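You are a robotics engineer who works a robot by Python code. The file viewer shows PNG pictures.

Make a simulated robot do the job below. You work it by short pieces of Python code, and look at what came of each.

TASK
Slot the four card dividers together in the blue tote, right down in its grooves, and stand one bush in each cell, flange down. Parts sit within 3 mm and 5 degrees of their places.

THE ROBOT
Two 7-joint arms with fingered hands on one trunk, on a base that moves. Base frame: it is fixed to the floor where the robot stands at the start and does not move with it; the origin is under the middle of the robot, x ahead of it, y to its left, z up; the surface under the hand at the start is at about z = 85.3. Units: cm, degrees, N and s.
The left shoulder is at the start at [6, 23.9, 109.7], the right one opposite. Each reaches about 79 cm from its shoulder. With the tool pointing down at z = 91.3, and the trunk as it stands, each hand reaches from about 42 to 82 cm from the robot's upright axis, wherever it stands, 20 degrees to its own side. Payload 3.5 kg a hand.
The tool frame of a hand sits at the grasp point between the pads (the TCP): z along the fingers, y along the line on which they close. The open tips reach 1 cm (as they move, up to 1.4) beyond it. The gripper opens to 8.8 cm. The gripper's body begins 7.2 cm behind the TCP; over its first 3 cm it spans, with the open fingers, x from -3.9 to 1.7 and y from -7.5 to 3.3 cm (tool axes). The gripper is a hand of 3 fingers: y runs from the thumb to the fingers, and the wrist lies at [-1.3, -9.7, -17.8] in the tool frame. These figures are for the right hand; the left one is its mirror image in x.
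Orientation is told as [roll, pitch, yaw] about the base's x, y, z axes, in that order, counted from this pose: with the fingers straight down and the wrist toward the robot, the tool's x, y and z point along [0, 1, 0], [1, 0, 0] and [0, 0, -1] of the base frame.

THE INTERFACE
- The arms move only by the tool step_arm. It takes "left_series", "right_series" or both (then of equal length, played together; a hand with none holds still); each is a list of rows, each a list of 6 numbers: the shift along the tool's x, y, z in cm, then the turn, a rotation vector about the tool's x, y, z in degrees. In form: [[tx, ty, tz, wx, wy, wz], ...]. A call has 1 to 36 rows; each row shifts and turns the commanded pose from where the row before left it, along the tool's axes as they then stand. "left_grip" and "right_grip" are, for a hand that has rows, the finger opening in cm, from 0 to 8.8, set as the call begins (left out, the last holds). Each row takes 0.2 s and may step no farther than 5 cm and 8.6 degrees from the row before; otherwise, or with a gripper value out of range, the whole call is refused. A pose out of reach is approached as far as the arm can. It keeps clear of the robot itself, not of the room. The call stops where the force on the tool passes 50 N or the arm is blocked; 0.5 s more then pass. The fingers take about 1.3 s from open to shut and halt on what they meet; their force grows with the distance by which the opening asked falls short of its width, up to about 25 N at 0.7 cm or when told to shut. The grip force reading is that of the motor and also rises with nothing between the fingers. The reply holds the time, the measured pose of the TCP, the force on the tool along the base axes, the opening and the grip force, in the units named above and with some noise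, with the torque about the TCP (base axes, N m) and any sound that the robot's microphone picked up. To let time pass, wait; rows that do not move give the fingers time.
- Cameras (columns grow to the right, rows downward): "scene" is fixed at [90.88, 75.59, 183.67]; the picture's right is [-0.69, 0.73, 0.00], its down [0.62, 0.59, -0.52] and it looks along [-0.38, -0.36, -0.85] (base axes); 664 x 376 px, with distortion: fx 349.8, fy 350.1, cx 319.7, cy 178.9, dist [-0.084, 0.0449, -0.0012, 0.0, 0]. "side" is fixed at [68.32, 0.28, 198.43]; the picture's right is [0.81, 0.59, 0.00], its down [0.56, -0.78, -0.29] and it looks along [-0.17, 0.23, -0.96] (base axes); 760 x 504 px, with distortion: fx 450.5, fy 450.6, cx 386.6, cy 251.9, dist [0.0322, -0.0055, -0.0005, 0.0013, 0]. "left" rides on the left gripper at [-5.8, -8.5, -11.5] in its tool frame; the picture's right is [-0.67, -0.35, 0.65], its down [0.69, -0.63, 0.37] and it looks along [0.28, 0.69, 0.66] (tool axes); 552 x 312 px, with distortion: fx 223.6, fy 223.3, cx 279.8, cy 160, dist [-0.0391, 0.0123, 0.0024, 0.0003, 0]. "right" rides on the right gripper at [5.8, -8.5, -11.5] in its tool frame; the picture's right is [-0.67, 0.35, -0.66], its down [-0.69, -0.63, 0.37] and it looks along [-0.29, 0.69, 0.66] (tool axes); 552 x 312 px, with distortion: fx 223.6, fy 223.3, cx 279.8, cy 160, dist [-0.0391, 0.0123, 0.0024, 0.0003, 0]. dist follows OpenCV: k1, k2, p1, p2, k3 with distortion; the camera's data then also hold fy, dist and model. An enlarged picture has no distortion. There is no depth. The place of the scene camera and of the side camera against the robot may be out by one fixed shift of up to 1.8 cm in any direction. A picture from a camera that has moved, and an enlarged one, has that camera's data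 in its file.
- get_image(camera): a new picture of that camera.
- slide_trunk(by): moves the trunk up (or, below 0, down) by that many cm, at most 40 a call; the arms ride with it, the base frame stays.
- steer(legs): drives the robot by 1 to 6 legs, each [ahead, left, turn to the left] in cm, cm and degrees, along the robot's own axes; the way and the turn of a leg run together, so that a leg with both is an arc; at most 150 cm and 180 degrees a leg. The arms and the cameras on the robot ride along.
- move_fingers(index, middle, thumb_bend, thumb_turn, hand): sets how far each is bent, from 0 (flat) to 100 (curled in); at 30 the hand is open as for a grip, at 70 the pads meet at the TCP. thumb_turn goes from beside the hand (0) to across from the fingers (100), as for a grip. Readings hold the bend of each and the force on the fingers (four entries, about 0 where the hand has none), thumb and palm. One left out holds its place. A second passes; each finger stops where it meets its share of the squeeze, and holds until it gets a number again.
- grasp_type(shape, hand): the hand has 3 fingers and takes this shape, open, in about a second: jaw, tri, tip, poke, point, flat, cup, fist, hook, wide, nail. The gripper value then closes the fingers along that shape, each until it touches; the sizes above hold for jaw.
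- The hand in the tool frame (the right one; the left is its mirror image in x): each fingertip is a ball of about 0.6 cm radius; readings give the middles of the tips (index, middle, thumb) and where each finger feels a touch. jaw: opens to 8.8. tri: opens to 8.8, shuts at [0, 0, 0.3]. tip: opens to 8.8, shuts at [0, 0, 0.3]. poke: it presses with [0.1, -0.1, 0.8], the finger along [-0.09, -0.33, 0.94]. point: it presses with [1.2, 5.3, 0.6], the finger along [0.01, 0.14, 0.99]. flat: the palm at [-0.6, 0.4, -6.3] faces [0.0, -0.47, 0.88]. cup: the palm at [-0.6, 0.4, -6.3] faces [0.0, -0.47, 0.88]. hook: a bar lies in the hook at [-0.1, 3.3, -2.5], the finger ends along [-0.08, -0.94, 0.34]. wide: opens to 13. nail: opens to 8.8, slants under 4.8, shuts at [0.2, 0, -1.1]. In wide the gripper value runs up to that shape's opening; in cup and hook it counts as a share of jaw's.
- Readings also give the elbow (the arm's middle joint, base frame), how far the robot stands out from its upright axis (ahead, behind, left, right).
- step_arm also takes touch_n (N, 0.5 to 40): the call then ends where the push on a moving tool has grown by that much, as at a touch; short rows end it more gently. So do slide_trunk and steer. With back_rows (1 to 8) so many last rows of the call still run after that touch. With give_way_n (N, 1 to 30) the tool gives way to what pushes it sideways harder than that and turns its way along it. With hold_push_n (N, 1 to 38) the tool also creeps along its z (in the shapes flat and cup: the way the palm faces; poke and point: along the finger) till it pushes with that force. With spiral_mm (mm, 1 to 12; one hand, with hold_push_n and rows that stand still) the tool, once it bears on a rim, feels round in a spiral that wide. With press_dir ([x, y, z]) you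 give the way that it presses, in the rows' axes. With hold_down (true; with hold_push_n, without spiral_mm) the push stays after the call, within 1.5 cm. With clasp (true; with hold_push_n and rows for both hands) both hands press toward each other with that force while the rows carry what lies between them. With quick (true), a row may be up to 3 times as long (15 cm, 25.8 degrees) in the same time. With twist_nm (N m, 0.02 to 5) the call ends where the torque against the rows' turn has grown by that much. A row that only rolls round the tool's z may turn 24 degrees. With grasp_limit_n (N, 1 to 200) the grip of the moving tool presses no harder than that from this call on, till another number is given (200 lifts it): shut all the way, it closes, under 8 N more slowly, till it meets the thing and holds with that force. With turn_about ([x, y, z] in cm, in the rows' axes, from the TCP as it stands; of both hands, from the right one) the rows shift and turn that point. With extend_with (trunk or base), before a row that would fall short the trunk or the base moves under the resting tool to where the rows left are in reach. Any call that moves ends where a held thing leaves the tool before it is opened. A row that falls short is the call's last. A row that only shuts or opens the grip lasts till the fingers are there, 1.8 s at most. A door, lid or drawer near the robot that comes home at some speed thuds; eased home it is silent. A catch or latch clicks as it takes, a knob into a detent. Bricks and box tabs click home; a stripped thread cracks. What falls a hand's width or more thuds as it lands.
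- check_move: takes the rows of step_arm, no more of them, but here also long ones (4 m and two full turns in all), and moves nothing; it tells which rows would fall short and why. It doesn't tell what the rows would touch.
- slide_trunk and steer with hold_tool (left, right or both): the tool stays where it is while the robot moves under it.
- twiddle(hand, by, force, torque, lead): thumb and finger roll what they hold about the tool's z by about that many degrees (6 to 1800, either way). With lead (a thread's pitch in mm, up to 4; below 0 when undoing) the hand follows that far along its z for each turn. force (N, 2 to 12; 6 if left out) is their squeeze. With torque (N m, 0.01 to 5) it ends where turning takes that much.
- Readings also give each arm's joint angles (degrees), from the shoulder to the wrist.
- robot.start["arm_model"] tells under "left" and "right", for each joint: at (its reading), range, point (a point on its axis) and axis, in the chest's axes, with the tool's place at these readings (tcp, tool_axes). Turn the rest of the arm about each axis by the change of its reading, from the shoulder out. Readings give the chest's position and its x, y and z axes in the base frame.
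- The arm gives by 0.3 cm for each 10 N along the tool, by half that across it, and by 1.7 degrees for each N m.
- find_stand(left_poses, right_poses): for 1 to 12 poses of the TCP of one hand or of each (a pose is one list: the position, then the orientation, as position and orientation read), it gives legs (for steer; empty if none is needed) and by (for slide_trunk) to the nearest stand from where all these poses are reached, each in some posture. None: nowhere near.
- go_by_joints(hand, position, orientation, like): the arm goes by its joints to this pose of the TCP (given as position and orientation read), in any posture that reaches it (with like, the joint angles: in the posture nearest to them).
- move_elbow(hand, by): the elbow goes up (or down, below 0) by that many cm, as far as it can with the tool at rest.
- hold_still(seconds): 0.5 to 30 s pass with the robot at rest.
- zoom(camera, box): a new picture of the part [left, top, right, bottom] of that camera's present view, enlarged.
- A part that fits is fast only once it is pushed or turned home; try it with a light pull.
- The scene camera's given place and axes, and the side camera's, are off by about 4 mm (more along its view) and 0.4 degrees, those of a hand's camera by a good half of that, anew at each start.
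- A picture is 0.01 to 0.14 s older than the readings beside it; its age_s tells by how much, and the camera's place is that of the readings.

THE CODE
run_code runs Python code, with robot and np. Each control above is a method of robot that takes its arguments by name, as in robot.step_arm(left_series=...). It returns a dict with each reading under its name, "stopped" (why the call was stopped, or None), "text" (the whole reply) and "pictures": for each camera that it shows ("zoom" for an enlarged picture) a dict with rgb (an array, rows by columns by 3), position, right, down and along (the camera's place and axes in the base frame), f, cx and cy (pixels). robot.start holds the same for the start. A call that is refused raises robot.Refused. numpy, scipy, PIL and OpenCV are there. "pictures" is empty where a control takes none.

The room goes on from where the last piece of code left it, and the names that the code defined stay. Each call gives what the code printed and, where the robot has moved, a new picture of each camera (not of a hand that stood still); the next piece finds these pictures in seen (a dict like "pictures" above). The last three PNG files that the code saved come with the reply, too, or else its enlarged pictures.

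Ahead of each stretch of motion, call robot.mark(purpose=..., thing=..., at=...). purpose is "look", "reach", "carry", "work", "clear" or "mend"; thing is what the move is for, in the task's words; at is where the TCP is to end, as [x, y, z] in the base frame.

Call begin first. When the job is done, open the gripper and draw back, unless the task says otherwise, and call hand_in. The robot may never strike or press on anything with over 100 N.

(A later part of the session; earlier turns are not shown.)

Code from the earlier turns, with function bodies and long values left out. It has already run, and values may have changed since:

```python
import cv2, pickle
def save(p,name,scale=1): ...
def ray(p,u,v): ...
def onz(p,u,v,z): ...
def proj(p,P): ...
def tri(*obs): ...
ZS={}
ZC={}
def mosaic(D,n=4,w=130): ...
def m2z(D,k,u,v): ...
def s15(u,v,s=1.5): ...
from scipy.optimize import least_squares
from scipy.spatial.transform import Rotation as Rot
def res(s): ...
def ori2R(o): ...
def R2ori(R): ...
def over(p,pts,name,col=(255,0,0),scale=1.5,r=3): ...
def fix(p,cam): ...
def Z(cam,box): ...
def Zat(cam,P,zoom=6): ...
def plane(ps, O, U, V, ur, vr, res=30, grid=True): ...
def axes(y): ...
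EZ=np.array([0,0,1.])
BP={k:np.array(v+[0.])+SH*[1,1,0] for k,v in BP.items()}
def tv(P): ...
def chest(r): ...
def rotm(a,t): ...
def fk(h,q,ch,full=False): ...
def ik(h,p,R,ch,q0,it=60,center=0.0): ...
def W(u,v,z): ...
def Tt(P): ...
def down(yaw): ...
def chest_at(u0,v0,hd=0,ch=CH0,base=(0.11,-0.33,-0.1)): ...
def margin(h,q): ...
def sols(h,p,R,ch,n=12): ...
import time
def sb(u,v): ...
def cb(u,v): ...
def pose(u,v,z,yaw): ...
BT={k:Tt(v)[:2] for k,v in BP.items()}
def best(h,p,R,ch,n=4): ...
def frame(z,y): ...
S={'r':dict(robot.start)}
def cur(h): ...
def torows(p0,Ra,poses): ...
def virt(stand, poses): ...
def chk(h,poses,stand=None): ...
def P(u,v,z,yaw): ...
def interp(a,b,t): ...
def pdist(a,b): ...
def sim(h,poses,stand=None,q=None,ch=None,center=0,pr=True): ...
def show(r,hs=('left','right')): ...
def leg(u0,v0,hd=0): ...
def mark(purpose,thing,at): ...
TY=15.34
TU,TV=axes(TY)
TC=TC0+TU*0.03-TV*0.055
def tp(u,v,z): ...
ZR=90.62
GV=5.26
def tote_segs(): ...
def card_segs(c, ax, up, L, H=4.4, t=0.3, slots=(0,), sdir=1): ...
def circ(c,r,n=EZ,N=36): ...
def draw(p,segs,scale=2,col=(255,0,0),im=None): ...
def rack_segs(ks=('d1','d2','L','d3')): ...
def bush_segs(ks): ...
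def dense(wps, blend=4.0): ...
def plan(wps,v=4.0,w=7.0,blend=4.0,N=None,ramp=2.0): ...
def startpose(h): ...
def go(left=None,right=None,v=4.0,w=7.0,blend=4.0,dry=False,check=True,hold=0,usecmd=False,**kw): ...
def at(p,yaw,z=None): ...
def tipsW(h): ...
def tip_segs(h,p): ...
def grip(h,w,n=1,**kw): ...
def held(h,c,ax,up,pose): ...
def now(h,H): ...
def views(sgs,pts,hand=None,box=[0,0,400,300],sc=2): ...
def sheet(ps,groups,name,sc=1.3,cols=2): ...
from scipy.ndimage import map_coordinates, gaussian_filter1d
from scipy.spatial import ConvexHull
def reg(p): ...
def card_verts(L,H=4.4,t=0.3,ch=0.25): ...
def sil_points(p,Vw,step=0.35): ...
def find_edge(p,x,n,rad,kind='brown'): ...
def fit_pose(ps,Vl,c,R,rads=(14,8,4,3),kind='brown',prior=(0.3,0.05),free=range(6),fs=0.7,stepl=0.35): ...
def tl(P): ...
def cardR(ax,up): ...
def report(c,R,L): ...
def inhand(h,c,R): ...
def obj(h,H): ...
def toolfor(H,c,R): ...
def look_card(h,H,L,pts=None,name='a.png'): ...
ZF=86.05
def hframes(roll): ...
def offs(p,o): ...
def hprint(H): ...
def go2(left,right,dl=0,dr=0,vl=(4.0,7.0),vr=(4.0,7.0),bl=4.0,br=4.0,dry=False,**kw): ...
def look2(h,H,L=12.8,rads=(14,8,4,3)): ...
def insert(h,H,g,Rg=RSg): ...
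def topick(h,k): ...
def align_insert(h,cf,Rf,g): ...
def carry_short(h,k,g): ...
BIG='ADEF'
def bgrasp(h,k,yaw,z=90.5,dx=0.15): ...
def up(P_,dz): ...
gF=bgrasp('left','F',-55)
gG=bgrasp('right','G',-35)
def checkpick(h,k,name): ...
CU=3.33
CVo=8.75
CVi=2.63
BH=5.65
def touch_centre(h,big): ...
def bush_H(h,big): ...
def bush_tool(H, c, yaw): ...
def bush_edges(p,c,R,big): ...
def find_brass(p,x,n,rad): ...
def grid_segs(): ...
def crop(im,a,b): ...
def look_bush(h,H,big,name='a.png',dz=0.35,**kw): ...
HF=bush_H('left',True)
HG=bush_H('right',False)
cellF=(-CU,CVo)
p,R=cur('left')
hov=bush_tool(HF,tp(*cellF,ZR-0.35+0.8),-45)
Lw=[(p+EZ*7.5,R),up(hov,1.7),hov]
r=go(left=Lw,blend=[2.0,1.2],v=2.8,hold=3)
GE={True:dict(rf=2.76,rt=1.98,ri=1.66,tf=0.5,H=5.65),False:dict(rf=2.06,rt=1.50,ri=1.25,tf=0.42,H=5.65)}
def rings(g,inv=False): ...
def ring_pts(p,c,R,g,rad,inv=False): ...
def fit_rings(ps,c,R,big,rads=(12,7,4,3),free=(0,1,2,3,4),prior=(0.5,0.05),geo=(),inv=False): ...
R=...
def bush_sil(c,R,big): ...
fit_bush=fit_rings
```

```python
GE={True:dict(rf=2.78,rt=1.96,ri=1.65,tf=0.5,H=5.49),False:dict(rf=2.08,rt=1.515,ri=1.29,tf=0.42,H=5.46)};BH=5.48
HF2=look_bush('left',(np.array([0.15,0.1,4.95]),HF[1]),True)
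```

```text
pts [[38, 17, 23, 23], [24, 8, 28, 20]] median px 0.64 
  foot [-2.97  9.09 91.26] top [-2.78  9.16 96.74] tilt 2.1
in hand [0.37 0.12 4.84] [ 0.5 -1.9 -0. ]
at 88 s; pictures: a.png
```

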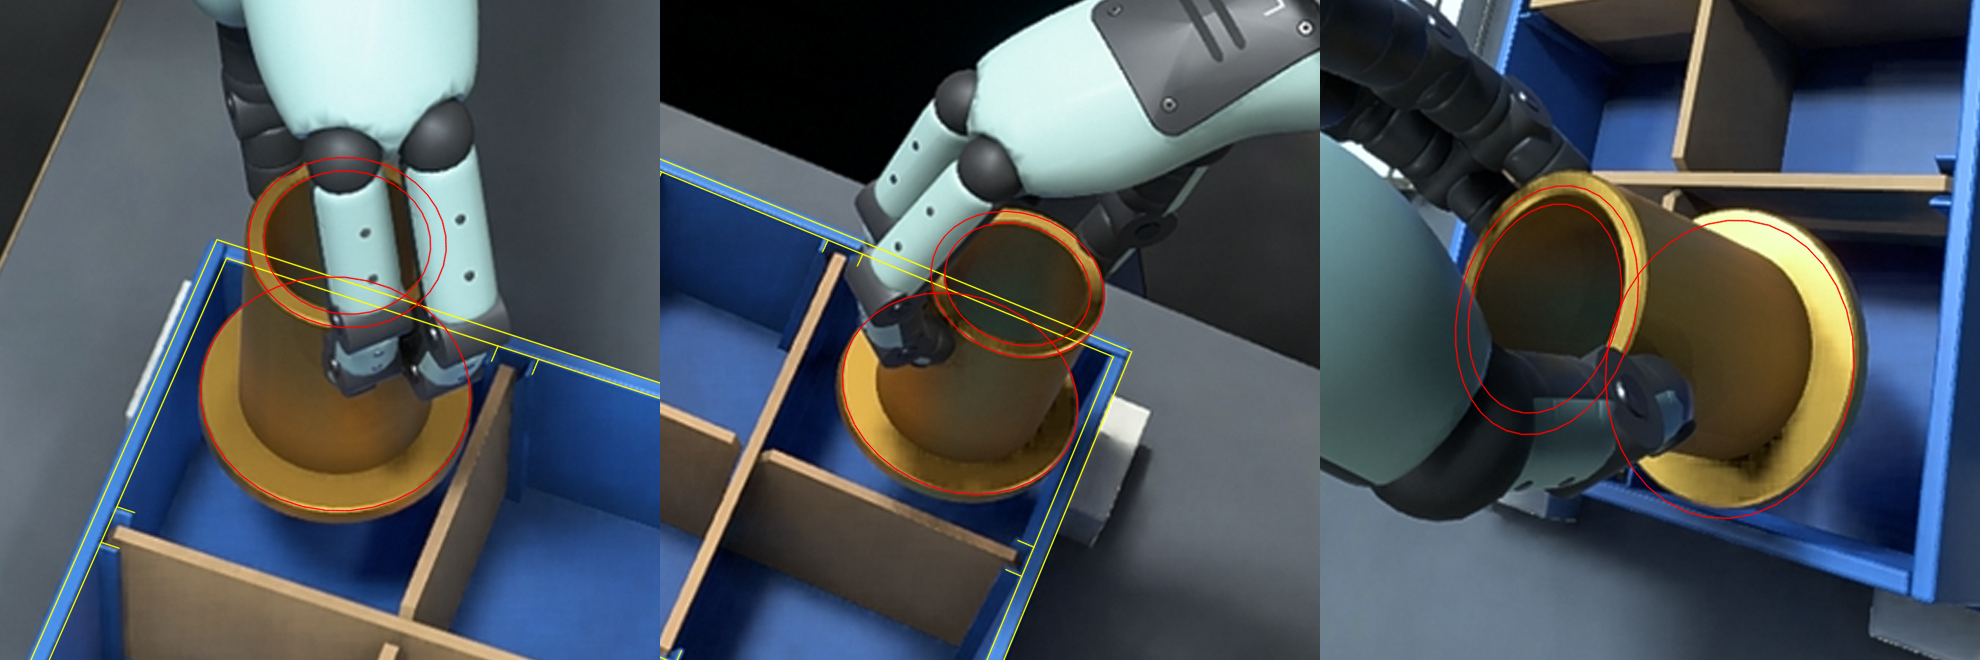

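```python
def lower(h,H,cell,yaw,big):
    a=bush_tool(H,tp(*cell,ZR+0.15),yaw);b=bush_tool(H,tp(*cell,ZF-0.5),yaw)
    mark('carry','bush',b[0]+EZ*0.5)
    r=go(**{h:[a,b]},v=0.55,w=1.5,blend=0.2,touch_n=4.5 if big else 3.5)
    c,R=obj(h,H);print('  foot by hand',tl(c).round(2),r.get(h+'_touch'))
    return look_bush(h,H,big,dz=0)
lower('left',HF2,cellF,-45,True)
```

```text
t 91.5 stopped stopped in row 13 (left hand): the force on the tool changed by as much as was asked; the commanded pose now lies on the row's line, as far along as the tool got
  left uvz [41.   52.01 90.74] ori [  2.   -0.5 -45.1] F [-0.1  1.5 -1.2] w 2.74 25.6 q [65, 67, -48, 139, 84, -83, 64] elb [ 28.  87. 105.]
  >> left joints allow a turn about the tool's z of: [120.0, -60.0]
  foot by hand [-3.34  8.56 85.92] [[-0.37, 1.87, 0.3], [0.89, 2.01, 0.41], [0.17, -1.98, 0.18]]
  pts [[5, 0, 21, 5], [0, 0, 29, 17]] median px 0.55 
  foot [-3.43  8.49 85.94] top [-3.4   8.59 91.42] tilt 1.1
in hand [0.26 0.11 4.82] [-0.1 -3.  -0. ]
at 91 s; pictures: scene, left, side, a.png
```

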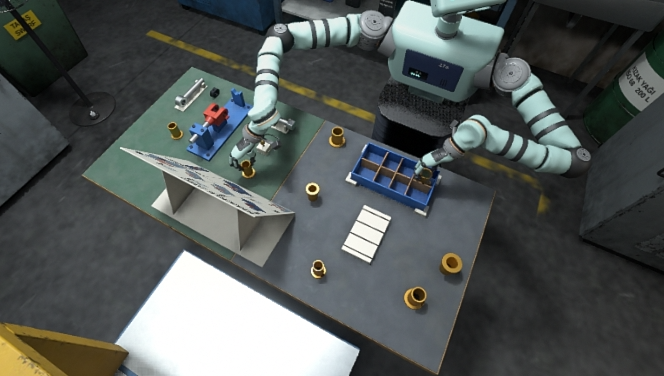

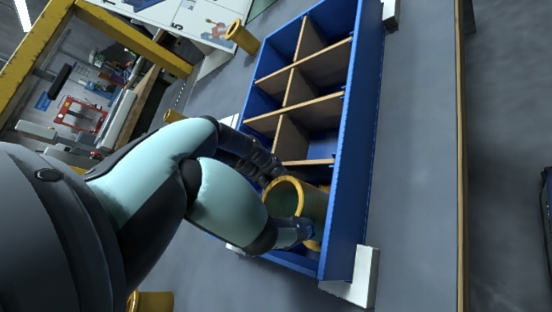

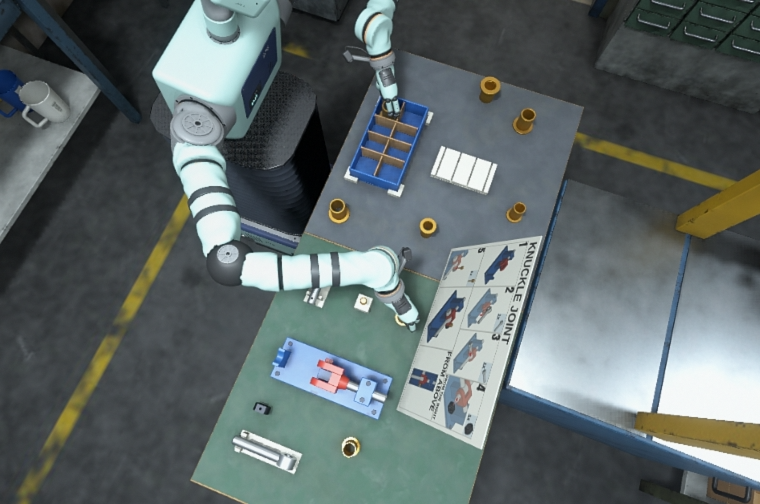

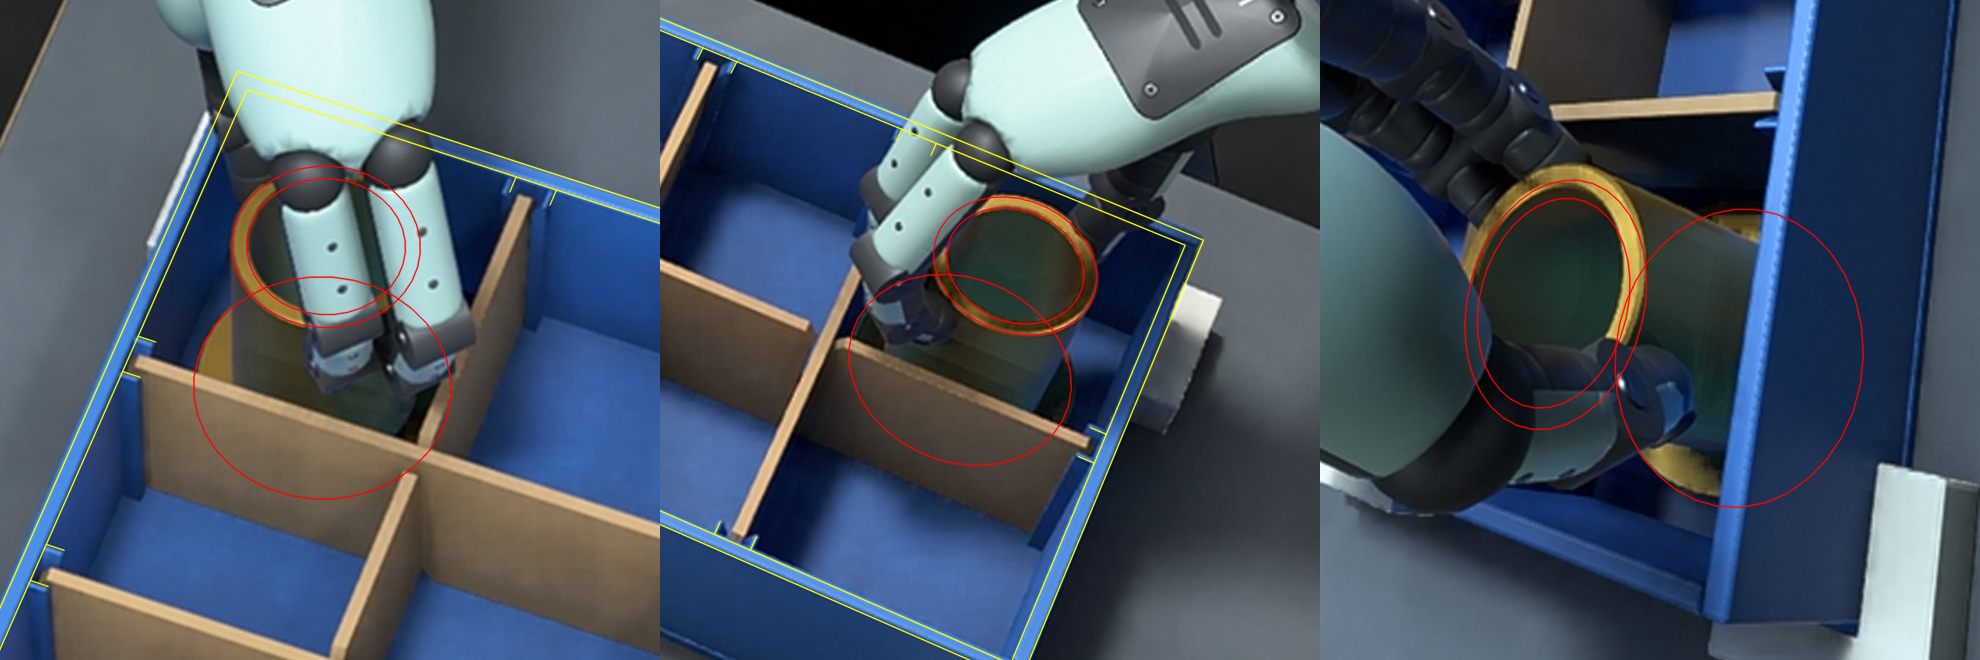

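```python
def tote_views(z=90.55):
    A=[reg(Zat('side',tp(0,s,90))) for s in(-7,7)];B=[reg(Zat('scene',tp(0,s,90))) for s in(-7,7)]
    return A,B
def profile_edges(ps,z,along,at_,rng_,pos):
    # colour profile across an edge, in the tote's axes
    pass
A,B=tote_views()
a=plane(A,tp(0,0,ZR-0.03),TV,-TU,(-14,14),(-8,8),55);b=plane(B,tp(0,0,ZR-0.03),TV,-TU,(-14,14),(-8,8),55)
save(a,'a.png');save(b,'b.png')
```

```text
at 91 s; pictures: a.png, b.png
```

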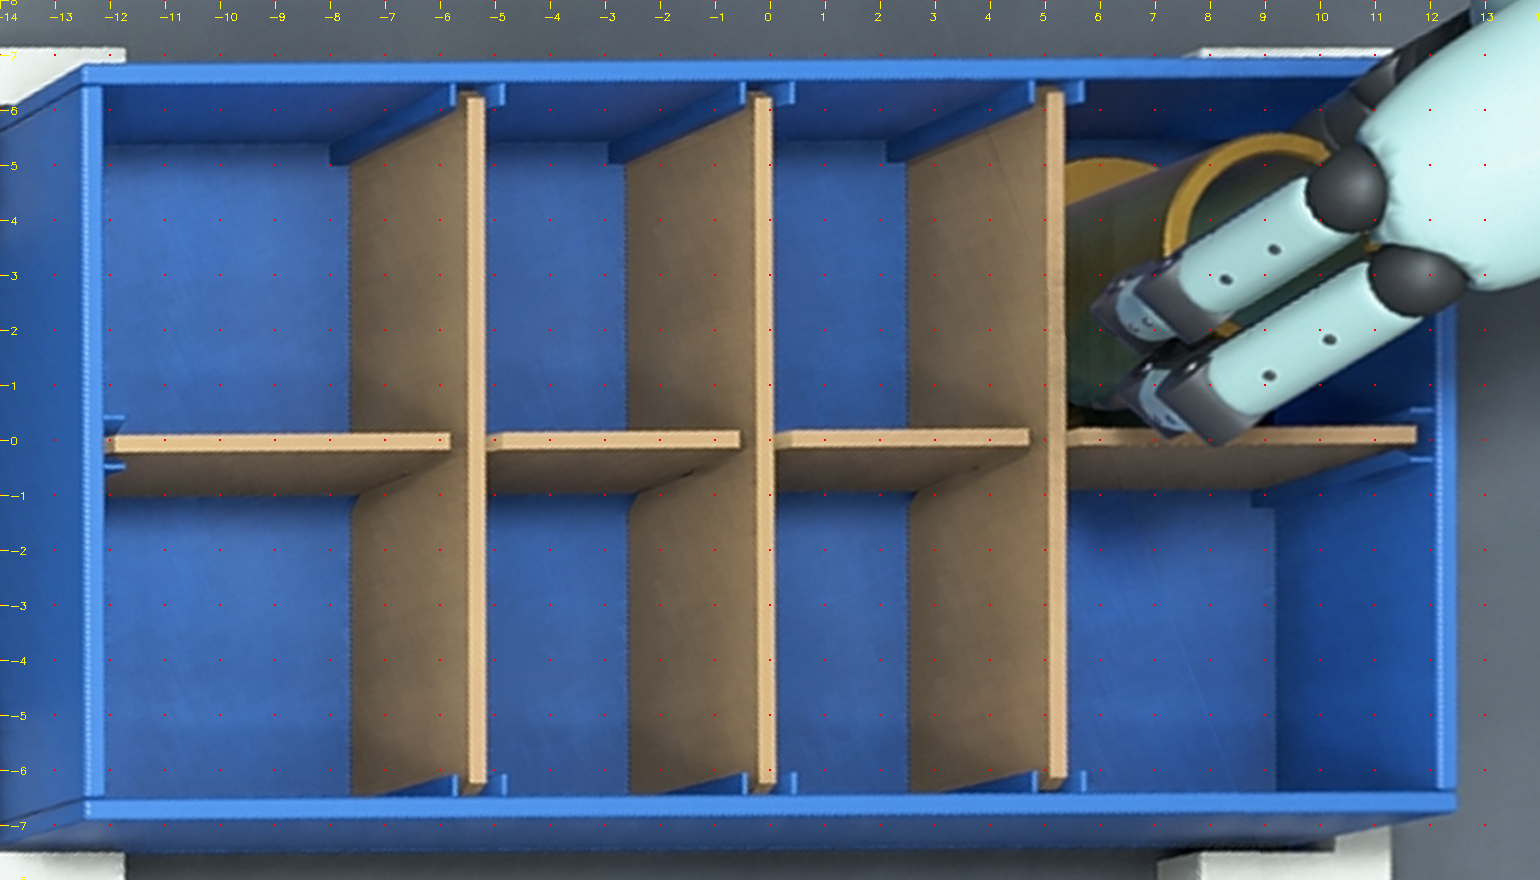

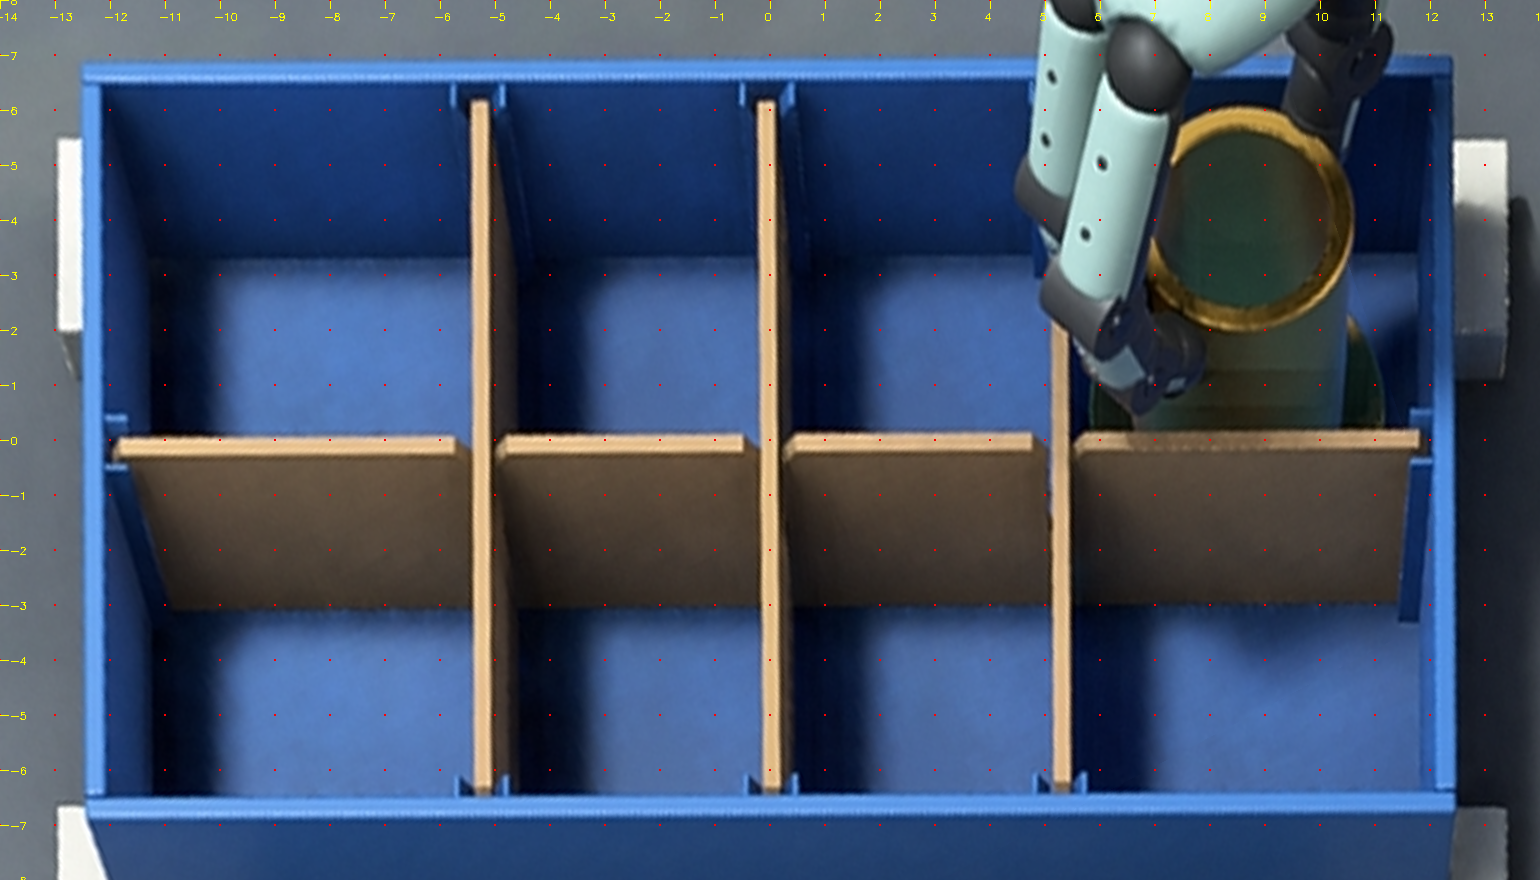

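```python
TC=TC-TU*0.05-TV*0.02;TY=15.66;TU,TV=axes(TY);RT=Rot.from_euler('z',TY,degrees=True).as_matrix()
p,R=cur('left');mark('clear','bush',p+EZ*5)
r=grip('left',4.3)
def trace(h,poses,q,ch=None):
    ch=ch or chest(S['r']);q=np.array(q,float);a=fk(h,q,ch);zm=999;em=0;mm=999;jump=0;Q=[]
    for b in poses:
        d,an=pdist(a,b);n=int(max(d/4,an/7))+1
        for k in range(1,n+1):
            q2,e,Ps=ik(h,*interp(a,b,k/n),ch,q,it=10);jump=max(jump,np.abs(q2-q).max());q=q2;zm=min(zm,Ps[3][2]);em=max(em,e);mm=min(mm,margin(h,q))
        a=b;Q.append(q)
    return Q,round(zm),round(em,1),round(mm),round(jump)
def hof(roll,el):
    e_=np.radians(el);zl=np.array([0,-np.cos(e_),np.sin(e_)]);upv=np.array([0,np.sin(e_),np.cos(e_)])
    y=np.cos(np.radians(roll))*np.array([1,0,0])+np.sin(np.radians(roll))*upv
    return frame(zl,y),frame(-zl,y)
ql=trace('left',[up(cur('left'),6),bgrasp('left','E',-50,96),bgrasp('left','E',-50,90),bgrasp('left','E',-50,97)],S['r']['left_joint angles']);print(ql[0][-1].round(0),ql[1:])
qr=trace('right',[up(cur('right'),8),at(tp(-CU,-CVi,97),TY+10),at(tp(-CU,-CVi,90.7),TY+10),at(tp(-CU,-CVi,97),TY+10)],S['r']['right_joint angles']);print(qr[0][-1].round(0),qr[1:])
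t0=time.time()
for z in(110,118):
  for el in(-20,0,20):
    for roll in(60,90,120):
        Rl,Rr=hof(roll,el);HP=W(54,42,z)
        a=trace('left',[(HP-Rl[:,2]*2.2,Rl),(HP-Rl[:,2]*8,Rl),bgrasp('left','D',-10,97)],ql[0][-1])
        b=trace('right',[(HP-Rr[:,2]*8,Rr),(HP-Rr[:,2]*2.2,Rr),at(tp(CU,-CVo,97),TY+45)],qr[0][-1])
        print(z,el,roll,'L',a[0][0].round().astype(int),a[1:],a[0][2][4:].round(),'| R',b[0][1].round().astype(int),b[1:],b[0][2][4:].round())
print(time.time()-t0)
```

```text
t 93.0 stopped None
  left uvz [41.05 52.03 90.74] ori [  2.   -0.5 -45.1] F [ 0.3  0.4 -0.1] w 4.36 0.1 q [65, 67, -48, 139, 84, -83, 64] elb [ 28.  87. 105.]
  >> left joints allow a turn about the tool's z of: [120.0, -60.0]
   tips [[-0.49, 2.82, 0.3], [0.88, 2.85, 0.34], [0.01, -2.79, 0.23]] ff [0.0, 0.1, 0.0, 0.1, 0.0, 0.1]
[ 76.  58. -39.  66. 119. -88.  -5.] (104, np.float64(0.0), 5, 13)
[ 109.   43.  -77.  128. -150.  107. -114.] (114, np.float64(0.0), 5, 9)
110 -20 60 L [ 53  38 -16 102 126 -41  -8] (94, np.float64(0.0), 15, 26) [ 95. -70.  15.] | R [  54   35  -43   92 -123  -49 -106] (90, np.float64(0.7), 2, 20) [ -88.    6. -131.]
110 -20 90 L [ 58  29 -10  87 148 -69 -40] (93, np.float64(0.0), 9, 26) [ 95. -70.  15.] | R [  64   34  -52   77 -121  -78 -110] (85, np.float64(2.5), 2, 27) [-113.   49. -148.]
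110 -20 120 L [ 67  24  -6  72 162 -99 -57] (95, np.float64(0.0), 2, 25) [ 66. -75.  14.] | R [  69   30  -48   62 -130 -100 -114] (84, np.float64(4.3), 2, 34) [-113.   49. -148.]
110 0 60 L [ 44  21  -8  98 138 -42 -27] (87, np.float64(0.0), 15, 25) [ 99. -69.  15.] | R [  57   45  -39   99 -148  -28  -93] (96, np.float64(0.1), 2, 56) [ -91.    5. -127.]
110 0 90 L [ 51  15  -2  84 157 -71 -54] (88, np.float64(0.0), 2, 26) [ 94. -70.  15.] | R [  67   45  -51   85 -139  -60 -104] (100, np.float64(0.2), 2, 47) [ -89.    6. -129.]
110 0 120 L [  61    8   12   69  162 -108  -60] (91, np.float64(0.0), 2, 26) [ 32. -78.  10.] | R [  81   45  -66   70 -129  -89 -115] (97, np.float64(1.1), 2, 26) [ -88.    6. -131.]
110 20 60 L [ 40   3  -1  92 152 -50 -42] (83, np.float64(0.0), 6, 25) [105. -68.  15.] | R [  55   48  -27  109  -96   19 -170] (96, np.float64(6.8), 2, 31) [-121.   65. -156.]
110 20 90 L [ 49  -3  11  77 162 -83 -57] (85, np.float64(0.0), 2, 26) [ 65. -75.  14.] | R [  99   60  -90   89 -118  -60 -109] (111, np.float64(0.0), 3, 37) [ -89.    6. -130.]
110 20 120 L [  68  -14   46   63  162 -134  -48] (88, np.float64(2.6), 2, 27) [ 10. -78.   6.] | R [ 100   53  -88   74 -127  -84 -111] (112, np.float64(0.0), 3, 41) [ -89.    6. -130.]
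118 -20 60 L [ 64  44 -17 101 124 -39   4] (99, np.float64(0.0), 15, 26) [ 95. -70.  15.] | R [  53   27  -25   98 -151  -27  -92] (90, np.float64(0.1), 2, 56) [ -91.    5. -127.]
118 -20 90 L [ 67  32  -9  87 146 -65 -32] (98, np.float64(0.0), 11, 25) [ 95. -70.  15.] | R [  69   38  -47   84 -121  -66 -114] (89, np.float64(1.7), 2, 30) [-105.   34. -141.]
118 -20 120 L [ 76  27  -6  70 162 -96 -51] (99, np.float64(0.0), 2, 25) [ 72. -74.  15.] | R [  75   35  -48   69 -129  -89 -116] (86, np.float64(2.8), 2, 24) [-110.   44. -145.]
118 0 60 L [ 53  28 -10 101 131 -32 -15] (91, np.float64(0.0), 15, 25) [ 98. -69.  15.] | R [  68   52  -43  102 -130  -22 -103] (102, np.float64(0.1), 2, 52) [ -91.    5. -128.]
118 0 90 L [ 58  18  -1  87 152 -62 -46] (92, np.float64(0.0), 6, 26) [ 98. -69.  15.] | R [  71   45  -42   88 -148  -49  -96] (101, np.float64(0.1), 2, 59) [ -91.    5. -127.]
118 0 120 L [ 68  13   7  72 162 -96 -60] (93, np.float64(0.0), 2, 26) [ 60. -76.  14.] | R [  81   44  -49   73 -144  -78 -104] (105, np.float64(0.2), 2, 54) [ -90.    5. -129.]
118 20 60 L [ 47   7  -1  98 143 -37 -33] (85, np.float64(0.0), 15, 25) [104. -68.  15.] | R [  68   52  -29  106  -86   21 -170] (102, np.float64(4.5), 2, 20) [-122.   67. -158.]
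118 20 90 L [ 54   3   6  83 161 -67 -59] (87, np.float64(0.0), 2, 26) [ 89. -71.  15.] | R [ 102   62  -81   89 -127  -54  -98] (108, np.float64(6.4), 2, 76) [ -90.    5. -129.]
118 20 120 L [  67   -4   25   69  162 -105  -63] (91, np.float64(0.0), 2, 27) [ 28. -78.   9.] | R [ 114   54  -98   72 -116  -87 -106] (114, np.float64(0.0), 2, 39) [ -88.    6. -131.]
3.6308906078338623
at 93 s; pictures: scene, left, side
```

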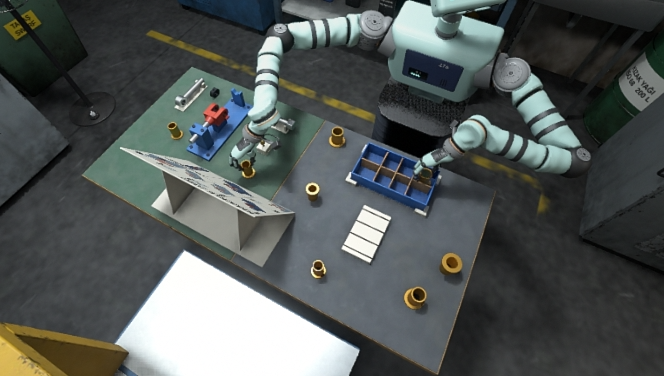

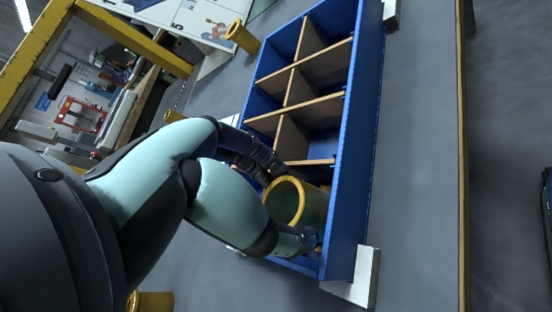

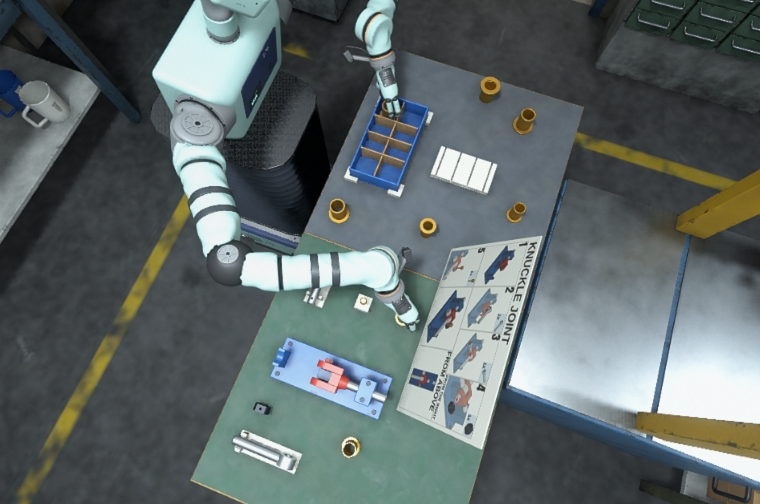

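```python
qr=trace('right',[up(cur('right'),8),at(tp(-CU,-CVi,97),TY-15),at(tp(-CU,-CVi,90.7),TY-15),at(tp(-CU,-CVi,97),TY-15)],S['r']['right_joint angles']);print(qr[0][-1].round(0),qr[1:])
for z in(112,118):
  for el in(-10,-25):
    for roll in(60,75,90):
        Rl=hof(roll,el)[0];Rr=hof(-roll,el)[1];HP=W(54,42,z)
        a=trace('left',[(HP-Rl[:,2]*2.2,Rl),(HP-Rl[:,2]*8,Rl),at(W(58,62,108),TY-60)],ql[0][-1])
        b=trace('right',[(HP-Rr[:,2]*8,Rr),(HP-Rr[:,2]*2.2,Rr),at(tp(CU,-CVo,97),TY-45),at(tp(CU,-CVo,90.7),TY-45)],qr[0][-1])
        print(z,el,roll,'L',a[0][0].round().astype(int),a[1:],a[0][2][4:].round(),'| R',b[0][1].round().astype(int),b[1:],b[0][3].round())
for yw in(45,30,-45,-60):
    b=trace('right',[bgrasp('right','A',yw,97),bgrasp('right','A',yw),bgrasp('right','A',yw,97),at(tp(-CU,-CVo,97),TY+np.sign(yw)*45),at(tp(-CU,-CVo,90.7),TY+np.sign(yw)*45)],qr[0][-1]);print('A',yw,b[0][1].round(),b[0][4].round(),b[1:])
```

```text
[ 114.   35.  -80.  122. -152.  126. -100.] (114, np.float64(0.0), 5, 9)
112 -10 60 L [ 51  32 -12 101 130 -38 -14] (91, np.float64(0.0), 25, 6) [ 133. -100.   10.] | R [  63   35  -14  107 -123   82  -68] (96, np.float64(0.0), 10, 6) [ 108.   37.  -89.  109. -154.  129.  -87.]
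112 -10 75 L [ 52  26  -8  94 142 -53 -32] (91, np.float64(0.0), 15, 6) [133. -99.   9.] | R [  66   35  -14  101 -118   91  -64] (97, np.float64(0.0), 10, 6) [ 108.   37.  -89.  109. -154.  129.  -87.]
112 -10 90 L [ 56  23  -6  87 151 -67 -45] (91, np.float64(0.0), 6, 5) [133. -98.   9.] | R [  69   34  -14   94 -113   99  -61] (99, np.float64(0.0), 10, 5) [ 108.   37.  -89.  109. -154.  128.  -87.]
112 -25 60 L [ 59  43 -19 102 123 -42   0] (97, np.float64(0.0), 27, 6) [ 133. -100.   10.] | R [  53   27   -9  108 -118   71  -69] (90, np.float64(0.0), 10, 6) [ 108.   37.  -89.  109. -154.  128.  -87.]
112 -25 75 L [ 59  36 -14  95 136 -55 -20] (96, np.float64(0.0), 21, 5) [133. -99.   9.] | R [  57   28   -9  102 -112   80  -66] (91, np.float64(0.0), 10, 6) [ 108.   37.  -89.  109. -154.  128.  -87.]
112 -25 90 L [ 62  32 -11  87 146 -68 -35] (96, np.float64(0.0), 11, 5) [133. -99.   9.] | R [  60   28   -9   95 -106   88  -63] (93, np.float64(0.0), 10, 5) [ 108.   37.  -89.  109. -154.  128.  -87.]
118 -10 60 L [ 58  37 -14 102 127 -34  -5] (95, np.float64(0.0), 24, 6) [ 133. -100.   10.] | R [  71   36  -12  104 -123   88  -66] (99, np.float64(0.0), 9, 6) [ 108.   37.  -89.  109. -155.  129.  -87.]
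118 -10 75 L [ 59  29  -8  95 139 -49 -25] (94, np.float64(0.0), 18, 6) [133. -99.  10.] | R [  74   35  -12   97 -117   96  -62] (101, np.float64(0.0), 10, 6) [ 108.   37.  -89.  109. -154.  129.  -87.]
118 -10 90 L [ 62  26  -5  87 149 -63 -39] (95, np.float64(0.0), 9, 5) [133. -99.   9.] | R [  77   35  -13   90 -112  103  -59] (102, np.float64(0.0), 10, 5) [ 108.   37.  -89.  109. -154.  129.  -87.]
118 -25 60 L [ 67  46 -19 100 123 -42   8] (101, np.float64(0.0), 26, 7) [ 132. -100.   10.] | R [  61   28   -7  107 -120   76  -64] (93, np.float64(0.0), 10, 6) [ 108.   37.  -89.  109. -154.  129.  -87.]
118 -25 75 L [ 67  39 -14  94 135 -54 -13] (100, np.float64(0.0), 21, 5) [ 133. -100.   10.] | R [  65   28   -7  101 -114   84  -61] (95, np.float64(0.0), 10, 6) [ 108.   37.  -89.  109. -154.  128.  -87.]
118 -25 90 L [ 69  35 -11  86 146 -67 -29] (100, np.float64(0.0), 11, 5) [133. -99.   9.] | R [  68   29   -7   94 -107   91  -58] (96, np.float64(0.0), 10, 5) [ 108.   37.  -89.  109. -154.  128.  -87.]
A 45 [  47.   91.  -37.  142. -122.   59. -170.] [  90.   63.  -76.  135. -142.   70. -143.] (100, np.float64(0.8), 2, 51)
A 30 [  33.   72.  -16.  142. -142.   91. -170.] [  63.   50.  -45.  134. -155.   98. -169.] (99, np.float64(1.4), 2, 30)
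A -45 [ 100.   65.  -87.  142. -162.  134.  -86.] [ 105.   35.  -85.  121. -162.  143.  -85.] (115, np.float64(0.8), 2, 15)
A -60 [ 101.   62.  -89.  139. -158.  140.  -76.] [ 108.   36.  -87.  121. -157.  138.  -81.] (116, np.float64(0.0), 5, 7)
at 93 s; pictures: none, as the robot has not moved
```

```python
cellG=(-CU,-CVi)
gE=bgrasp('left','E',-50,90.05)
pl,Rl=cur('left');pr_,Rr=cur('right')
HG=(np.array([-0.3,-0.25,4.95]),np.diag([1,-1,-1.]))
hov=bush_tool(HG,tp(*cellG,ZR+0.6),-5)
Lw=[(pl+EZ*6,Rl),up(gE,6),up(gE,4)];Rw=[(pr_+EZ*9,Rr),up(hov,2.5),hov]
print(trace('right',Rw+[up(hov,-5.2)],S['r']['right_joint angles']))
mark('carry','bush',hov[0]-EZ*5.2)
r=go2(Lw,Rw,vl=(3.0,7),vr=(3.6,7),bl=[2.5,1.5],br=[2.5,2.0])
print(r['right_fingertips'],r.get('right_touch'))
HG2=look_bush('right',HG,False,dz=0)
def placed(cell,big):
    ps=[reg(Zat(cam,tp(*cell,90))) for cam in('side','scene')]
    c,R=fit_rings(ps,tp(*cell,ZF-0.05),np.eye(3),big,free=(0,1,2));print('  placed',tl(c).round(2),'off',(tl(c)[:2]-cell).round(2));return c
placed(cellF,True)
```

```text
([array([  95.92947573,   75.70957274,  -77.00839511,   80.00129343, -137.81943024,   87.45971354, -140.03010476]), array([ 114.2826476 ,   38.81302175,  -77.65087544,  123.35100458, -149.55049589,  118.80913565, -106.61642265]), array([ 111.81782571,   37.58324802,  -80.00494487,  124.02756405, -152.63959254,  117.75146323, -104.20386428]), array([ 106.69976168,   34.83139501,  -85.25927036,  124.08112262, -159.24680246,  115.43933045,  -99.71508887])], 114, np.float64(0.0), 5, 9)
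t 97.8 stopped None
  left uvz [65.07 68.3  94.27] ori [ -0.1  -0.2 -49.8] F [-0.4 -0.5  0.8] w 4.36 0.1 q [73, 58, -39, 68, 117, -84, -6] elb [ 32.  83. 106.]
  right uvz [41.76 41.35 96.11] ori [ 0.  -0.1 -4.9] F [ 0.5  0.9 -2.3] w 1.66 25.0 q [114, 38, -83, 125, -149, 114, -100] elb [ 38.  13. 120.]
  >> left joints allow a turn about the tool's z of: [40.0, -160.0]
  >> right joints allow a turn about the tool's z of: [300.0, -70.0]
[[0.52, 1.28, 0.4], [-1.06, 1.49, 0.4], [0.07, -2.07, 0.16]] [[0.38, 1.17, 0.39], [-0.91, 1.21, 0.28], [-0.18, -1.72, 0.28]]
  pts [[26, 21, 42, 44], [20, 11, 5, 4]] median px 0.54 
  foot [-3.26 -2.42 91.35] top [-3.1  -2.56 96.83] tilt 2.3
in hand [-0.11 -0.22  4.76] [1.9 1.4 0. ]
  pts [[0, 2, 52, 49], [0, 0, 60, 42]] median px 0.48 
  placed [-3.28  8.59 86.07] off [ 0.05 -0.16]
at 98 s; pictures: scene, right, left, side, a.png
```

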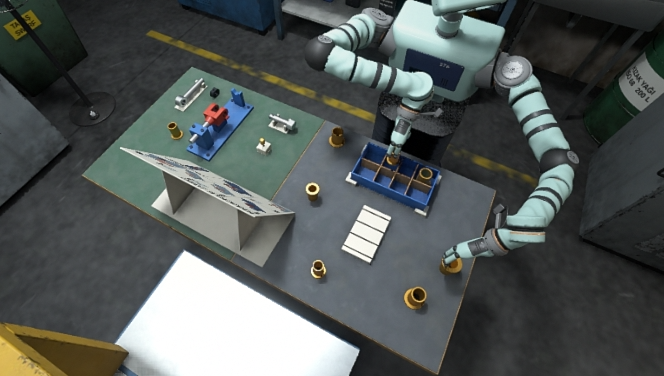

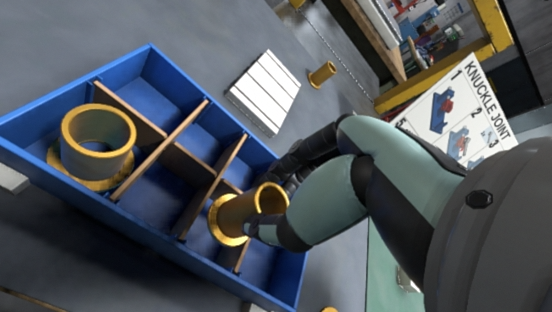

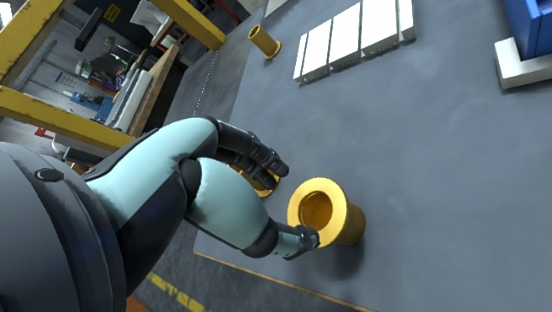

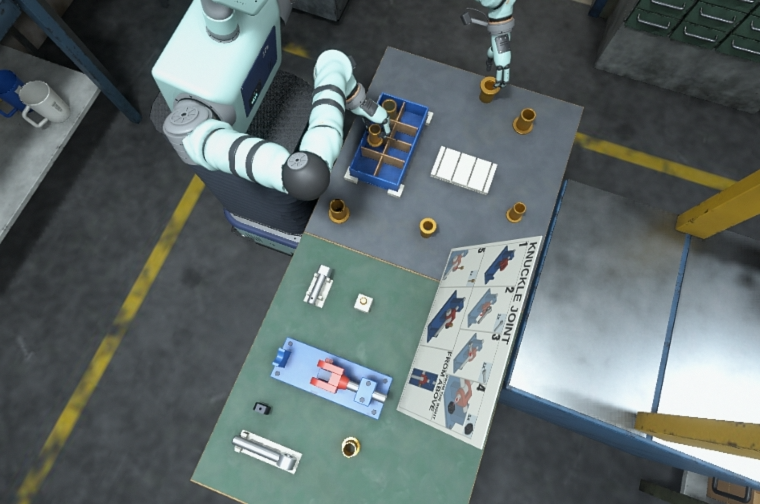

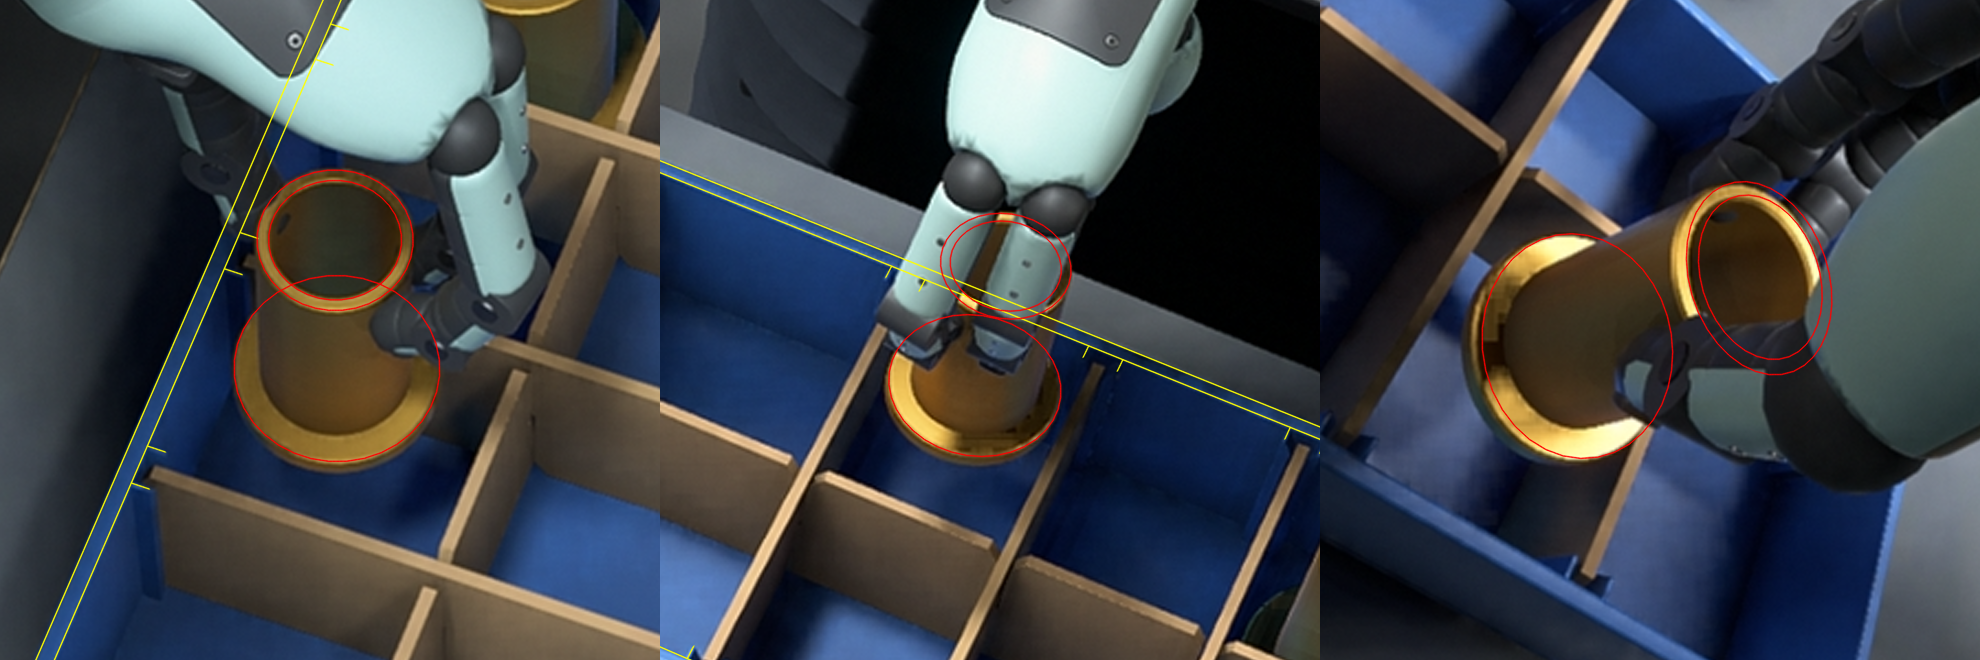

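```python
HG3=lower('right',HG2,cellG,-5,False)
```

```text
t 101.1 stopped stopped in row 13 (right hand): the force on the tool changed by as much as was asked; the commanded pose now lies on the row's line, as far along as the tool got
  right uvz [41.41 41.23 90.76] ori [-1.6 -1.6 -4.5] F [ 0.  -0.3 -0.7] w 1.63 24.7 q [118, 34, -95, 126, -150, 106, -88] elb [ 39.  16. 120.]
  >> right joints allow a turn about the tool's z of: [290.0, -80.0]
  foot by hand [-3.5  -2.67 86.01] [[0.49, 0.99, 0.42], [-0.85, 1.21, 0.37], [-0.24, -1.72, 0.12]]
  pts [[1, 0, 47, 46], [0, 0, 5, 2]] median px 0.52 
  foot [-3.52 -3.02 86.03] top [-3.42 -2.82 91.5 ] tilt 2.3
in hand [-0.46 -0.21  4.74] [ 2.5 -0.5 -0. ]
at 101 s; pictures: scene, right, side, a.png
```

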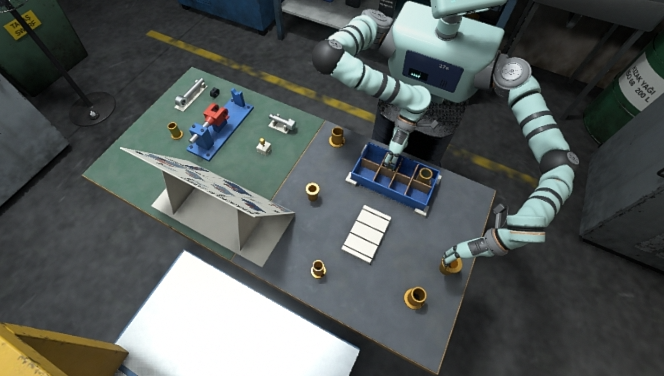

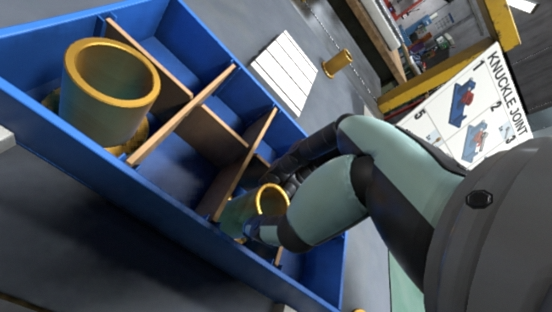

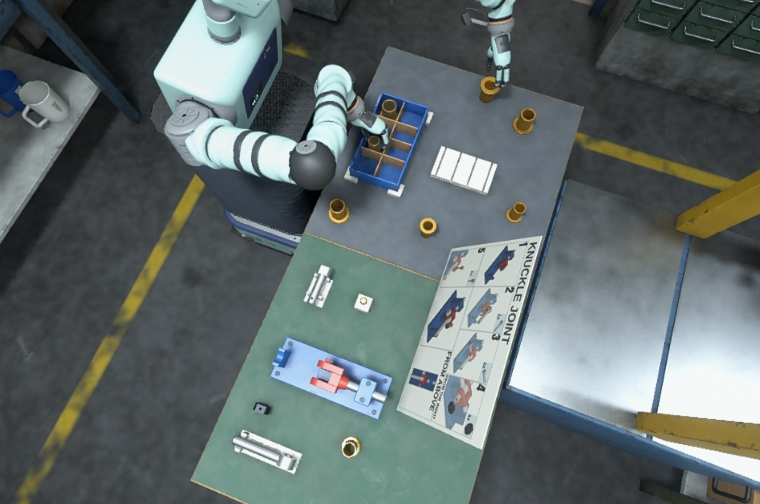

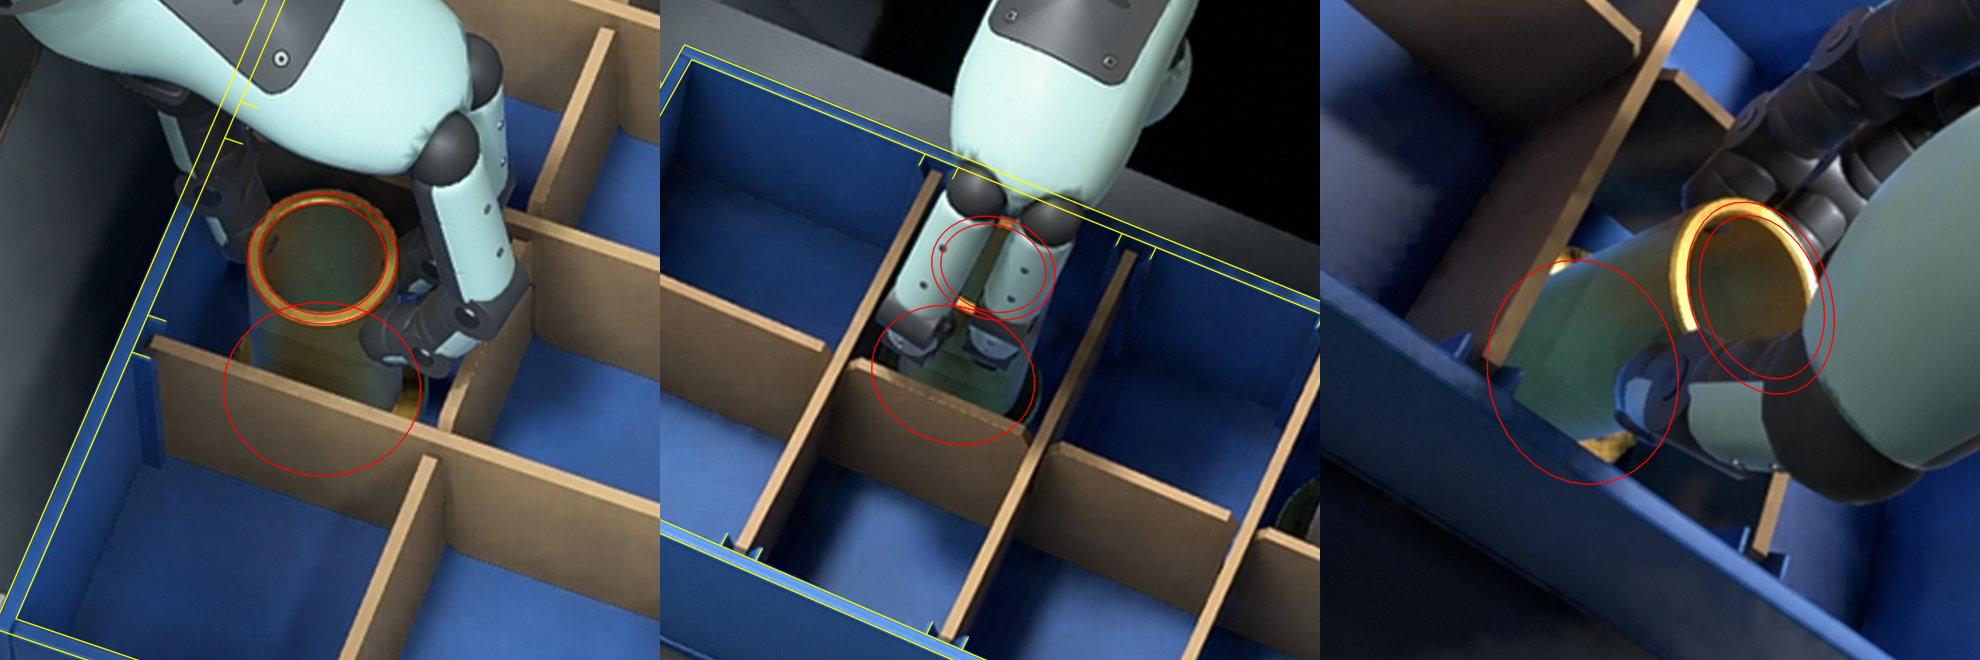

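```python
def top_fit(cell,big,show_=False):
    ps=[reg(Zat(cam,tp(*cell,90))) for cam in('side','scene')]
    c,R=fit_rings(ps,tp(*cell,ZF),np.eye(3),big,free=(0,1),prior=(0.1,0.05));print('  top ring off',(tl(c)[:2]-cell).round(2));return tl(c)[:2]-cell
def nudge(h,d):
    p,R=cur(h);return go(**{h:[(p+TU*d[0]+TV*d[1]+EZ*0.03,R)]},v=1.0)
nudge('right',(0.1,0.15))
top_fit(cellG,False)
mark('clear','bush',cur('right')[0]+EZ*5)
grip('right',3.3)
top_fit(cellG,False)
```

```text
t 102.0 stopped None
  right uvz [41.66 41.35 90.86] ori [-1.6 -1.6 -4.5] F [ 0.2  0.3 -1.2] w 1.64 24.8 q [118, 34, -95, 125, -150, 106, -88] elb [ 38.  16. 120.]
  >> right joints allow a turn about the tool's z of: [290.0, -80.0]
  pts [[3, 0, 48, 47], [0, 0, 3, 3]] median px 0.46 
  top ring off [-0.01 -0.02]
t 103.2 stopped None
  right uvz [41.68 41.4  90.82] ori [-1.6 -1.7 -4.5] F [-0.9 -0.4 -0.2] w 3.35 0.1 q [118, 34, -95, 125, -150, 106, -88] elb [ 38.  16. 120.]
  >> right joints allow a turn about the tool's z of: [290.0, -80.0]
   tips [[0.55, 2.3, 0.37], [-0.81, 2.33, 0.37], [0.01, -2.41, 0.28]] ff [0.0, 0.1, 0.0, 0.0, 0.0, 0.0]
  pts [[6, 2, 47, 46], [0, 0, 4, 2]] median px 0.51 
  top ring off [0.02 0.05]
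at 103 s; pictures: scene, right, side, 290_zoom.png, 292_zoom.png, 293_zoom.png
```

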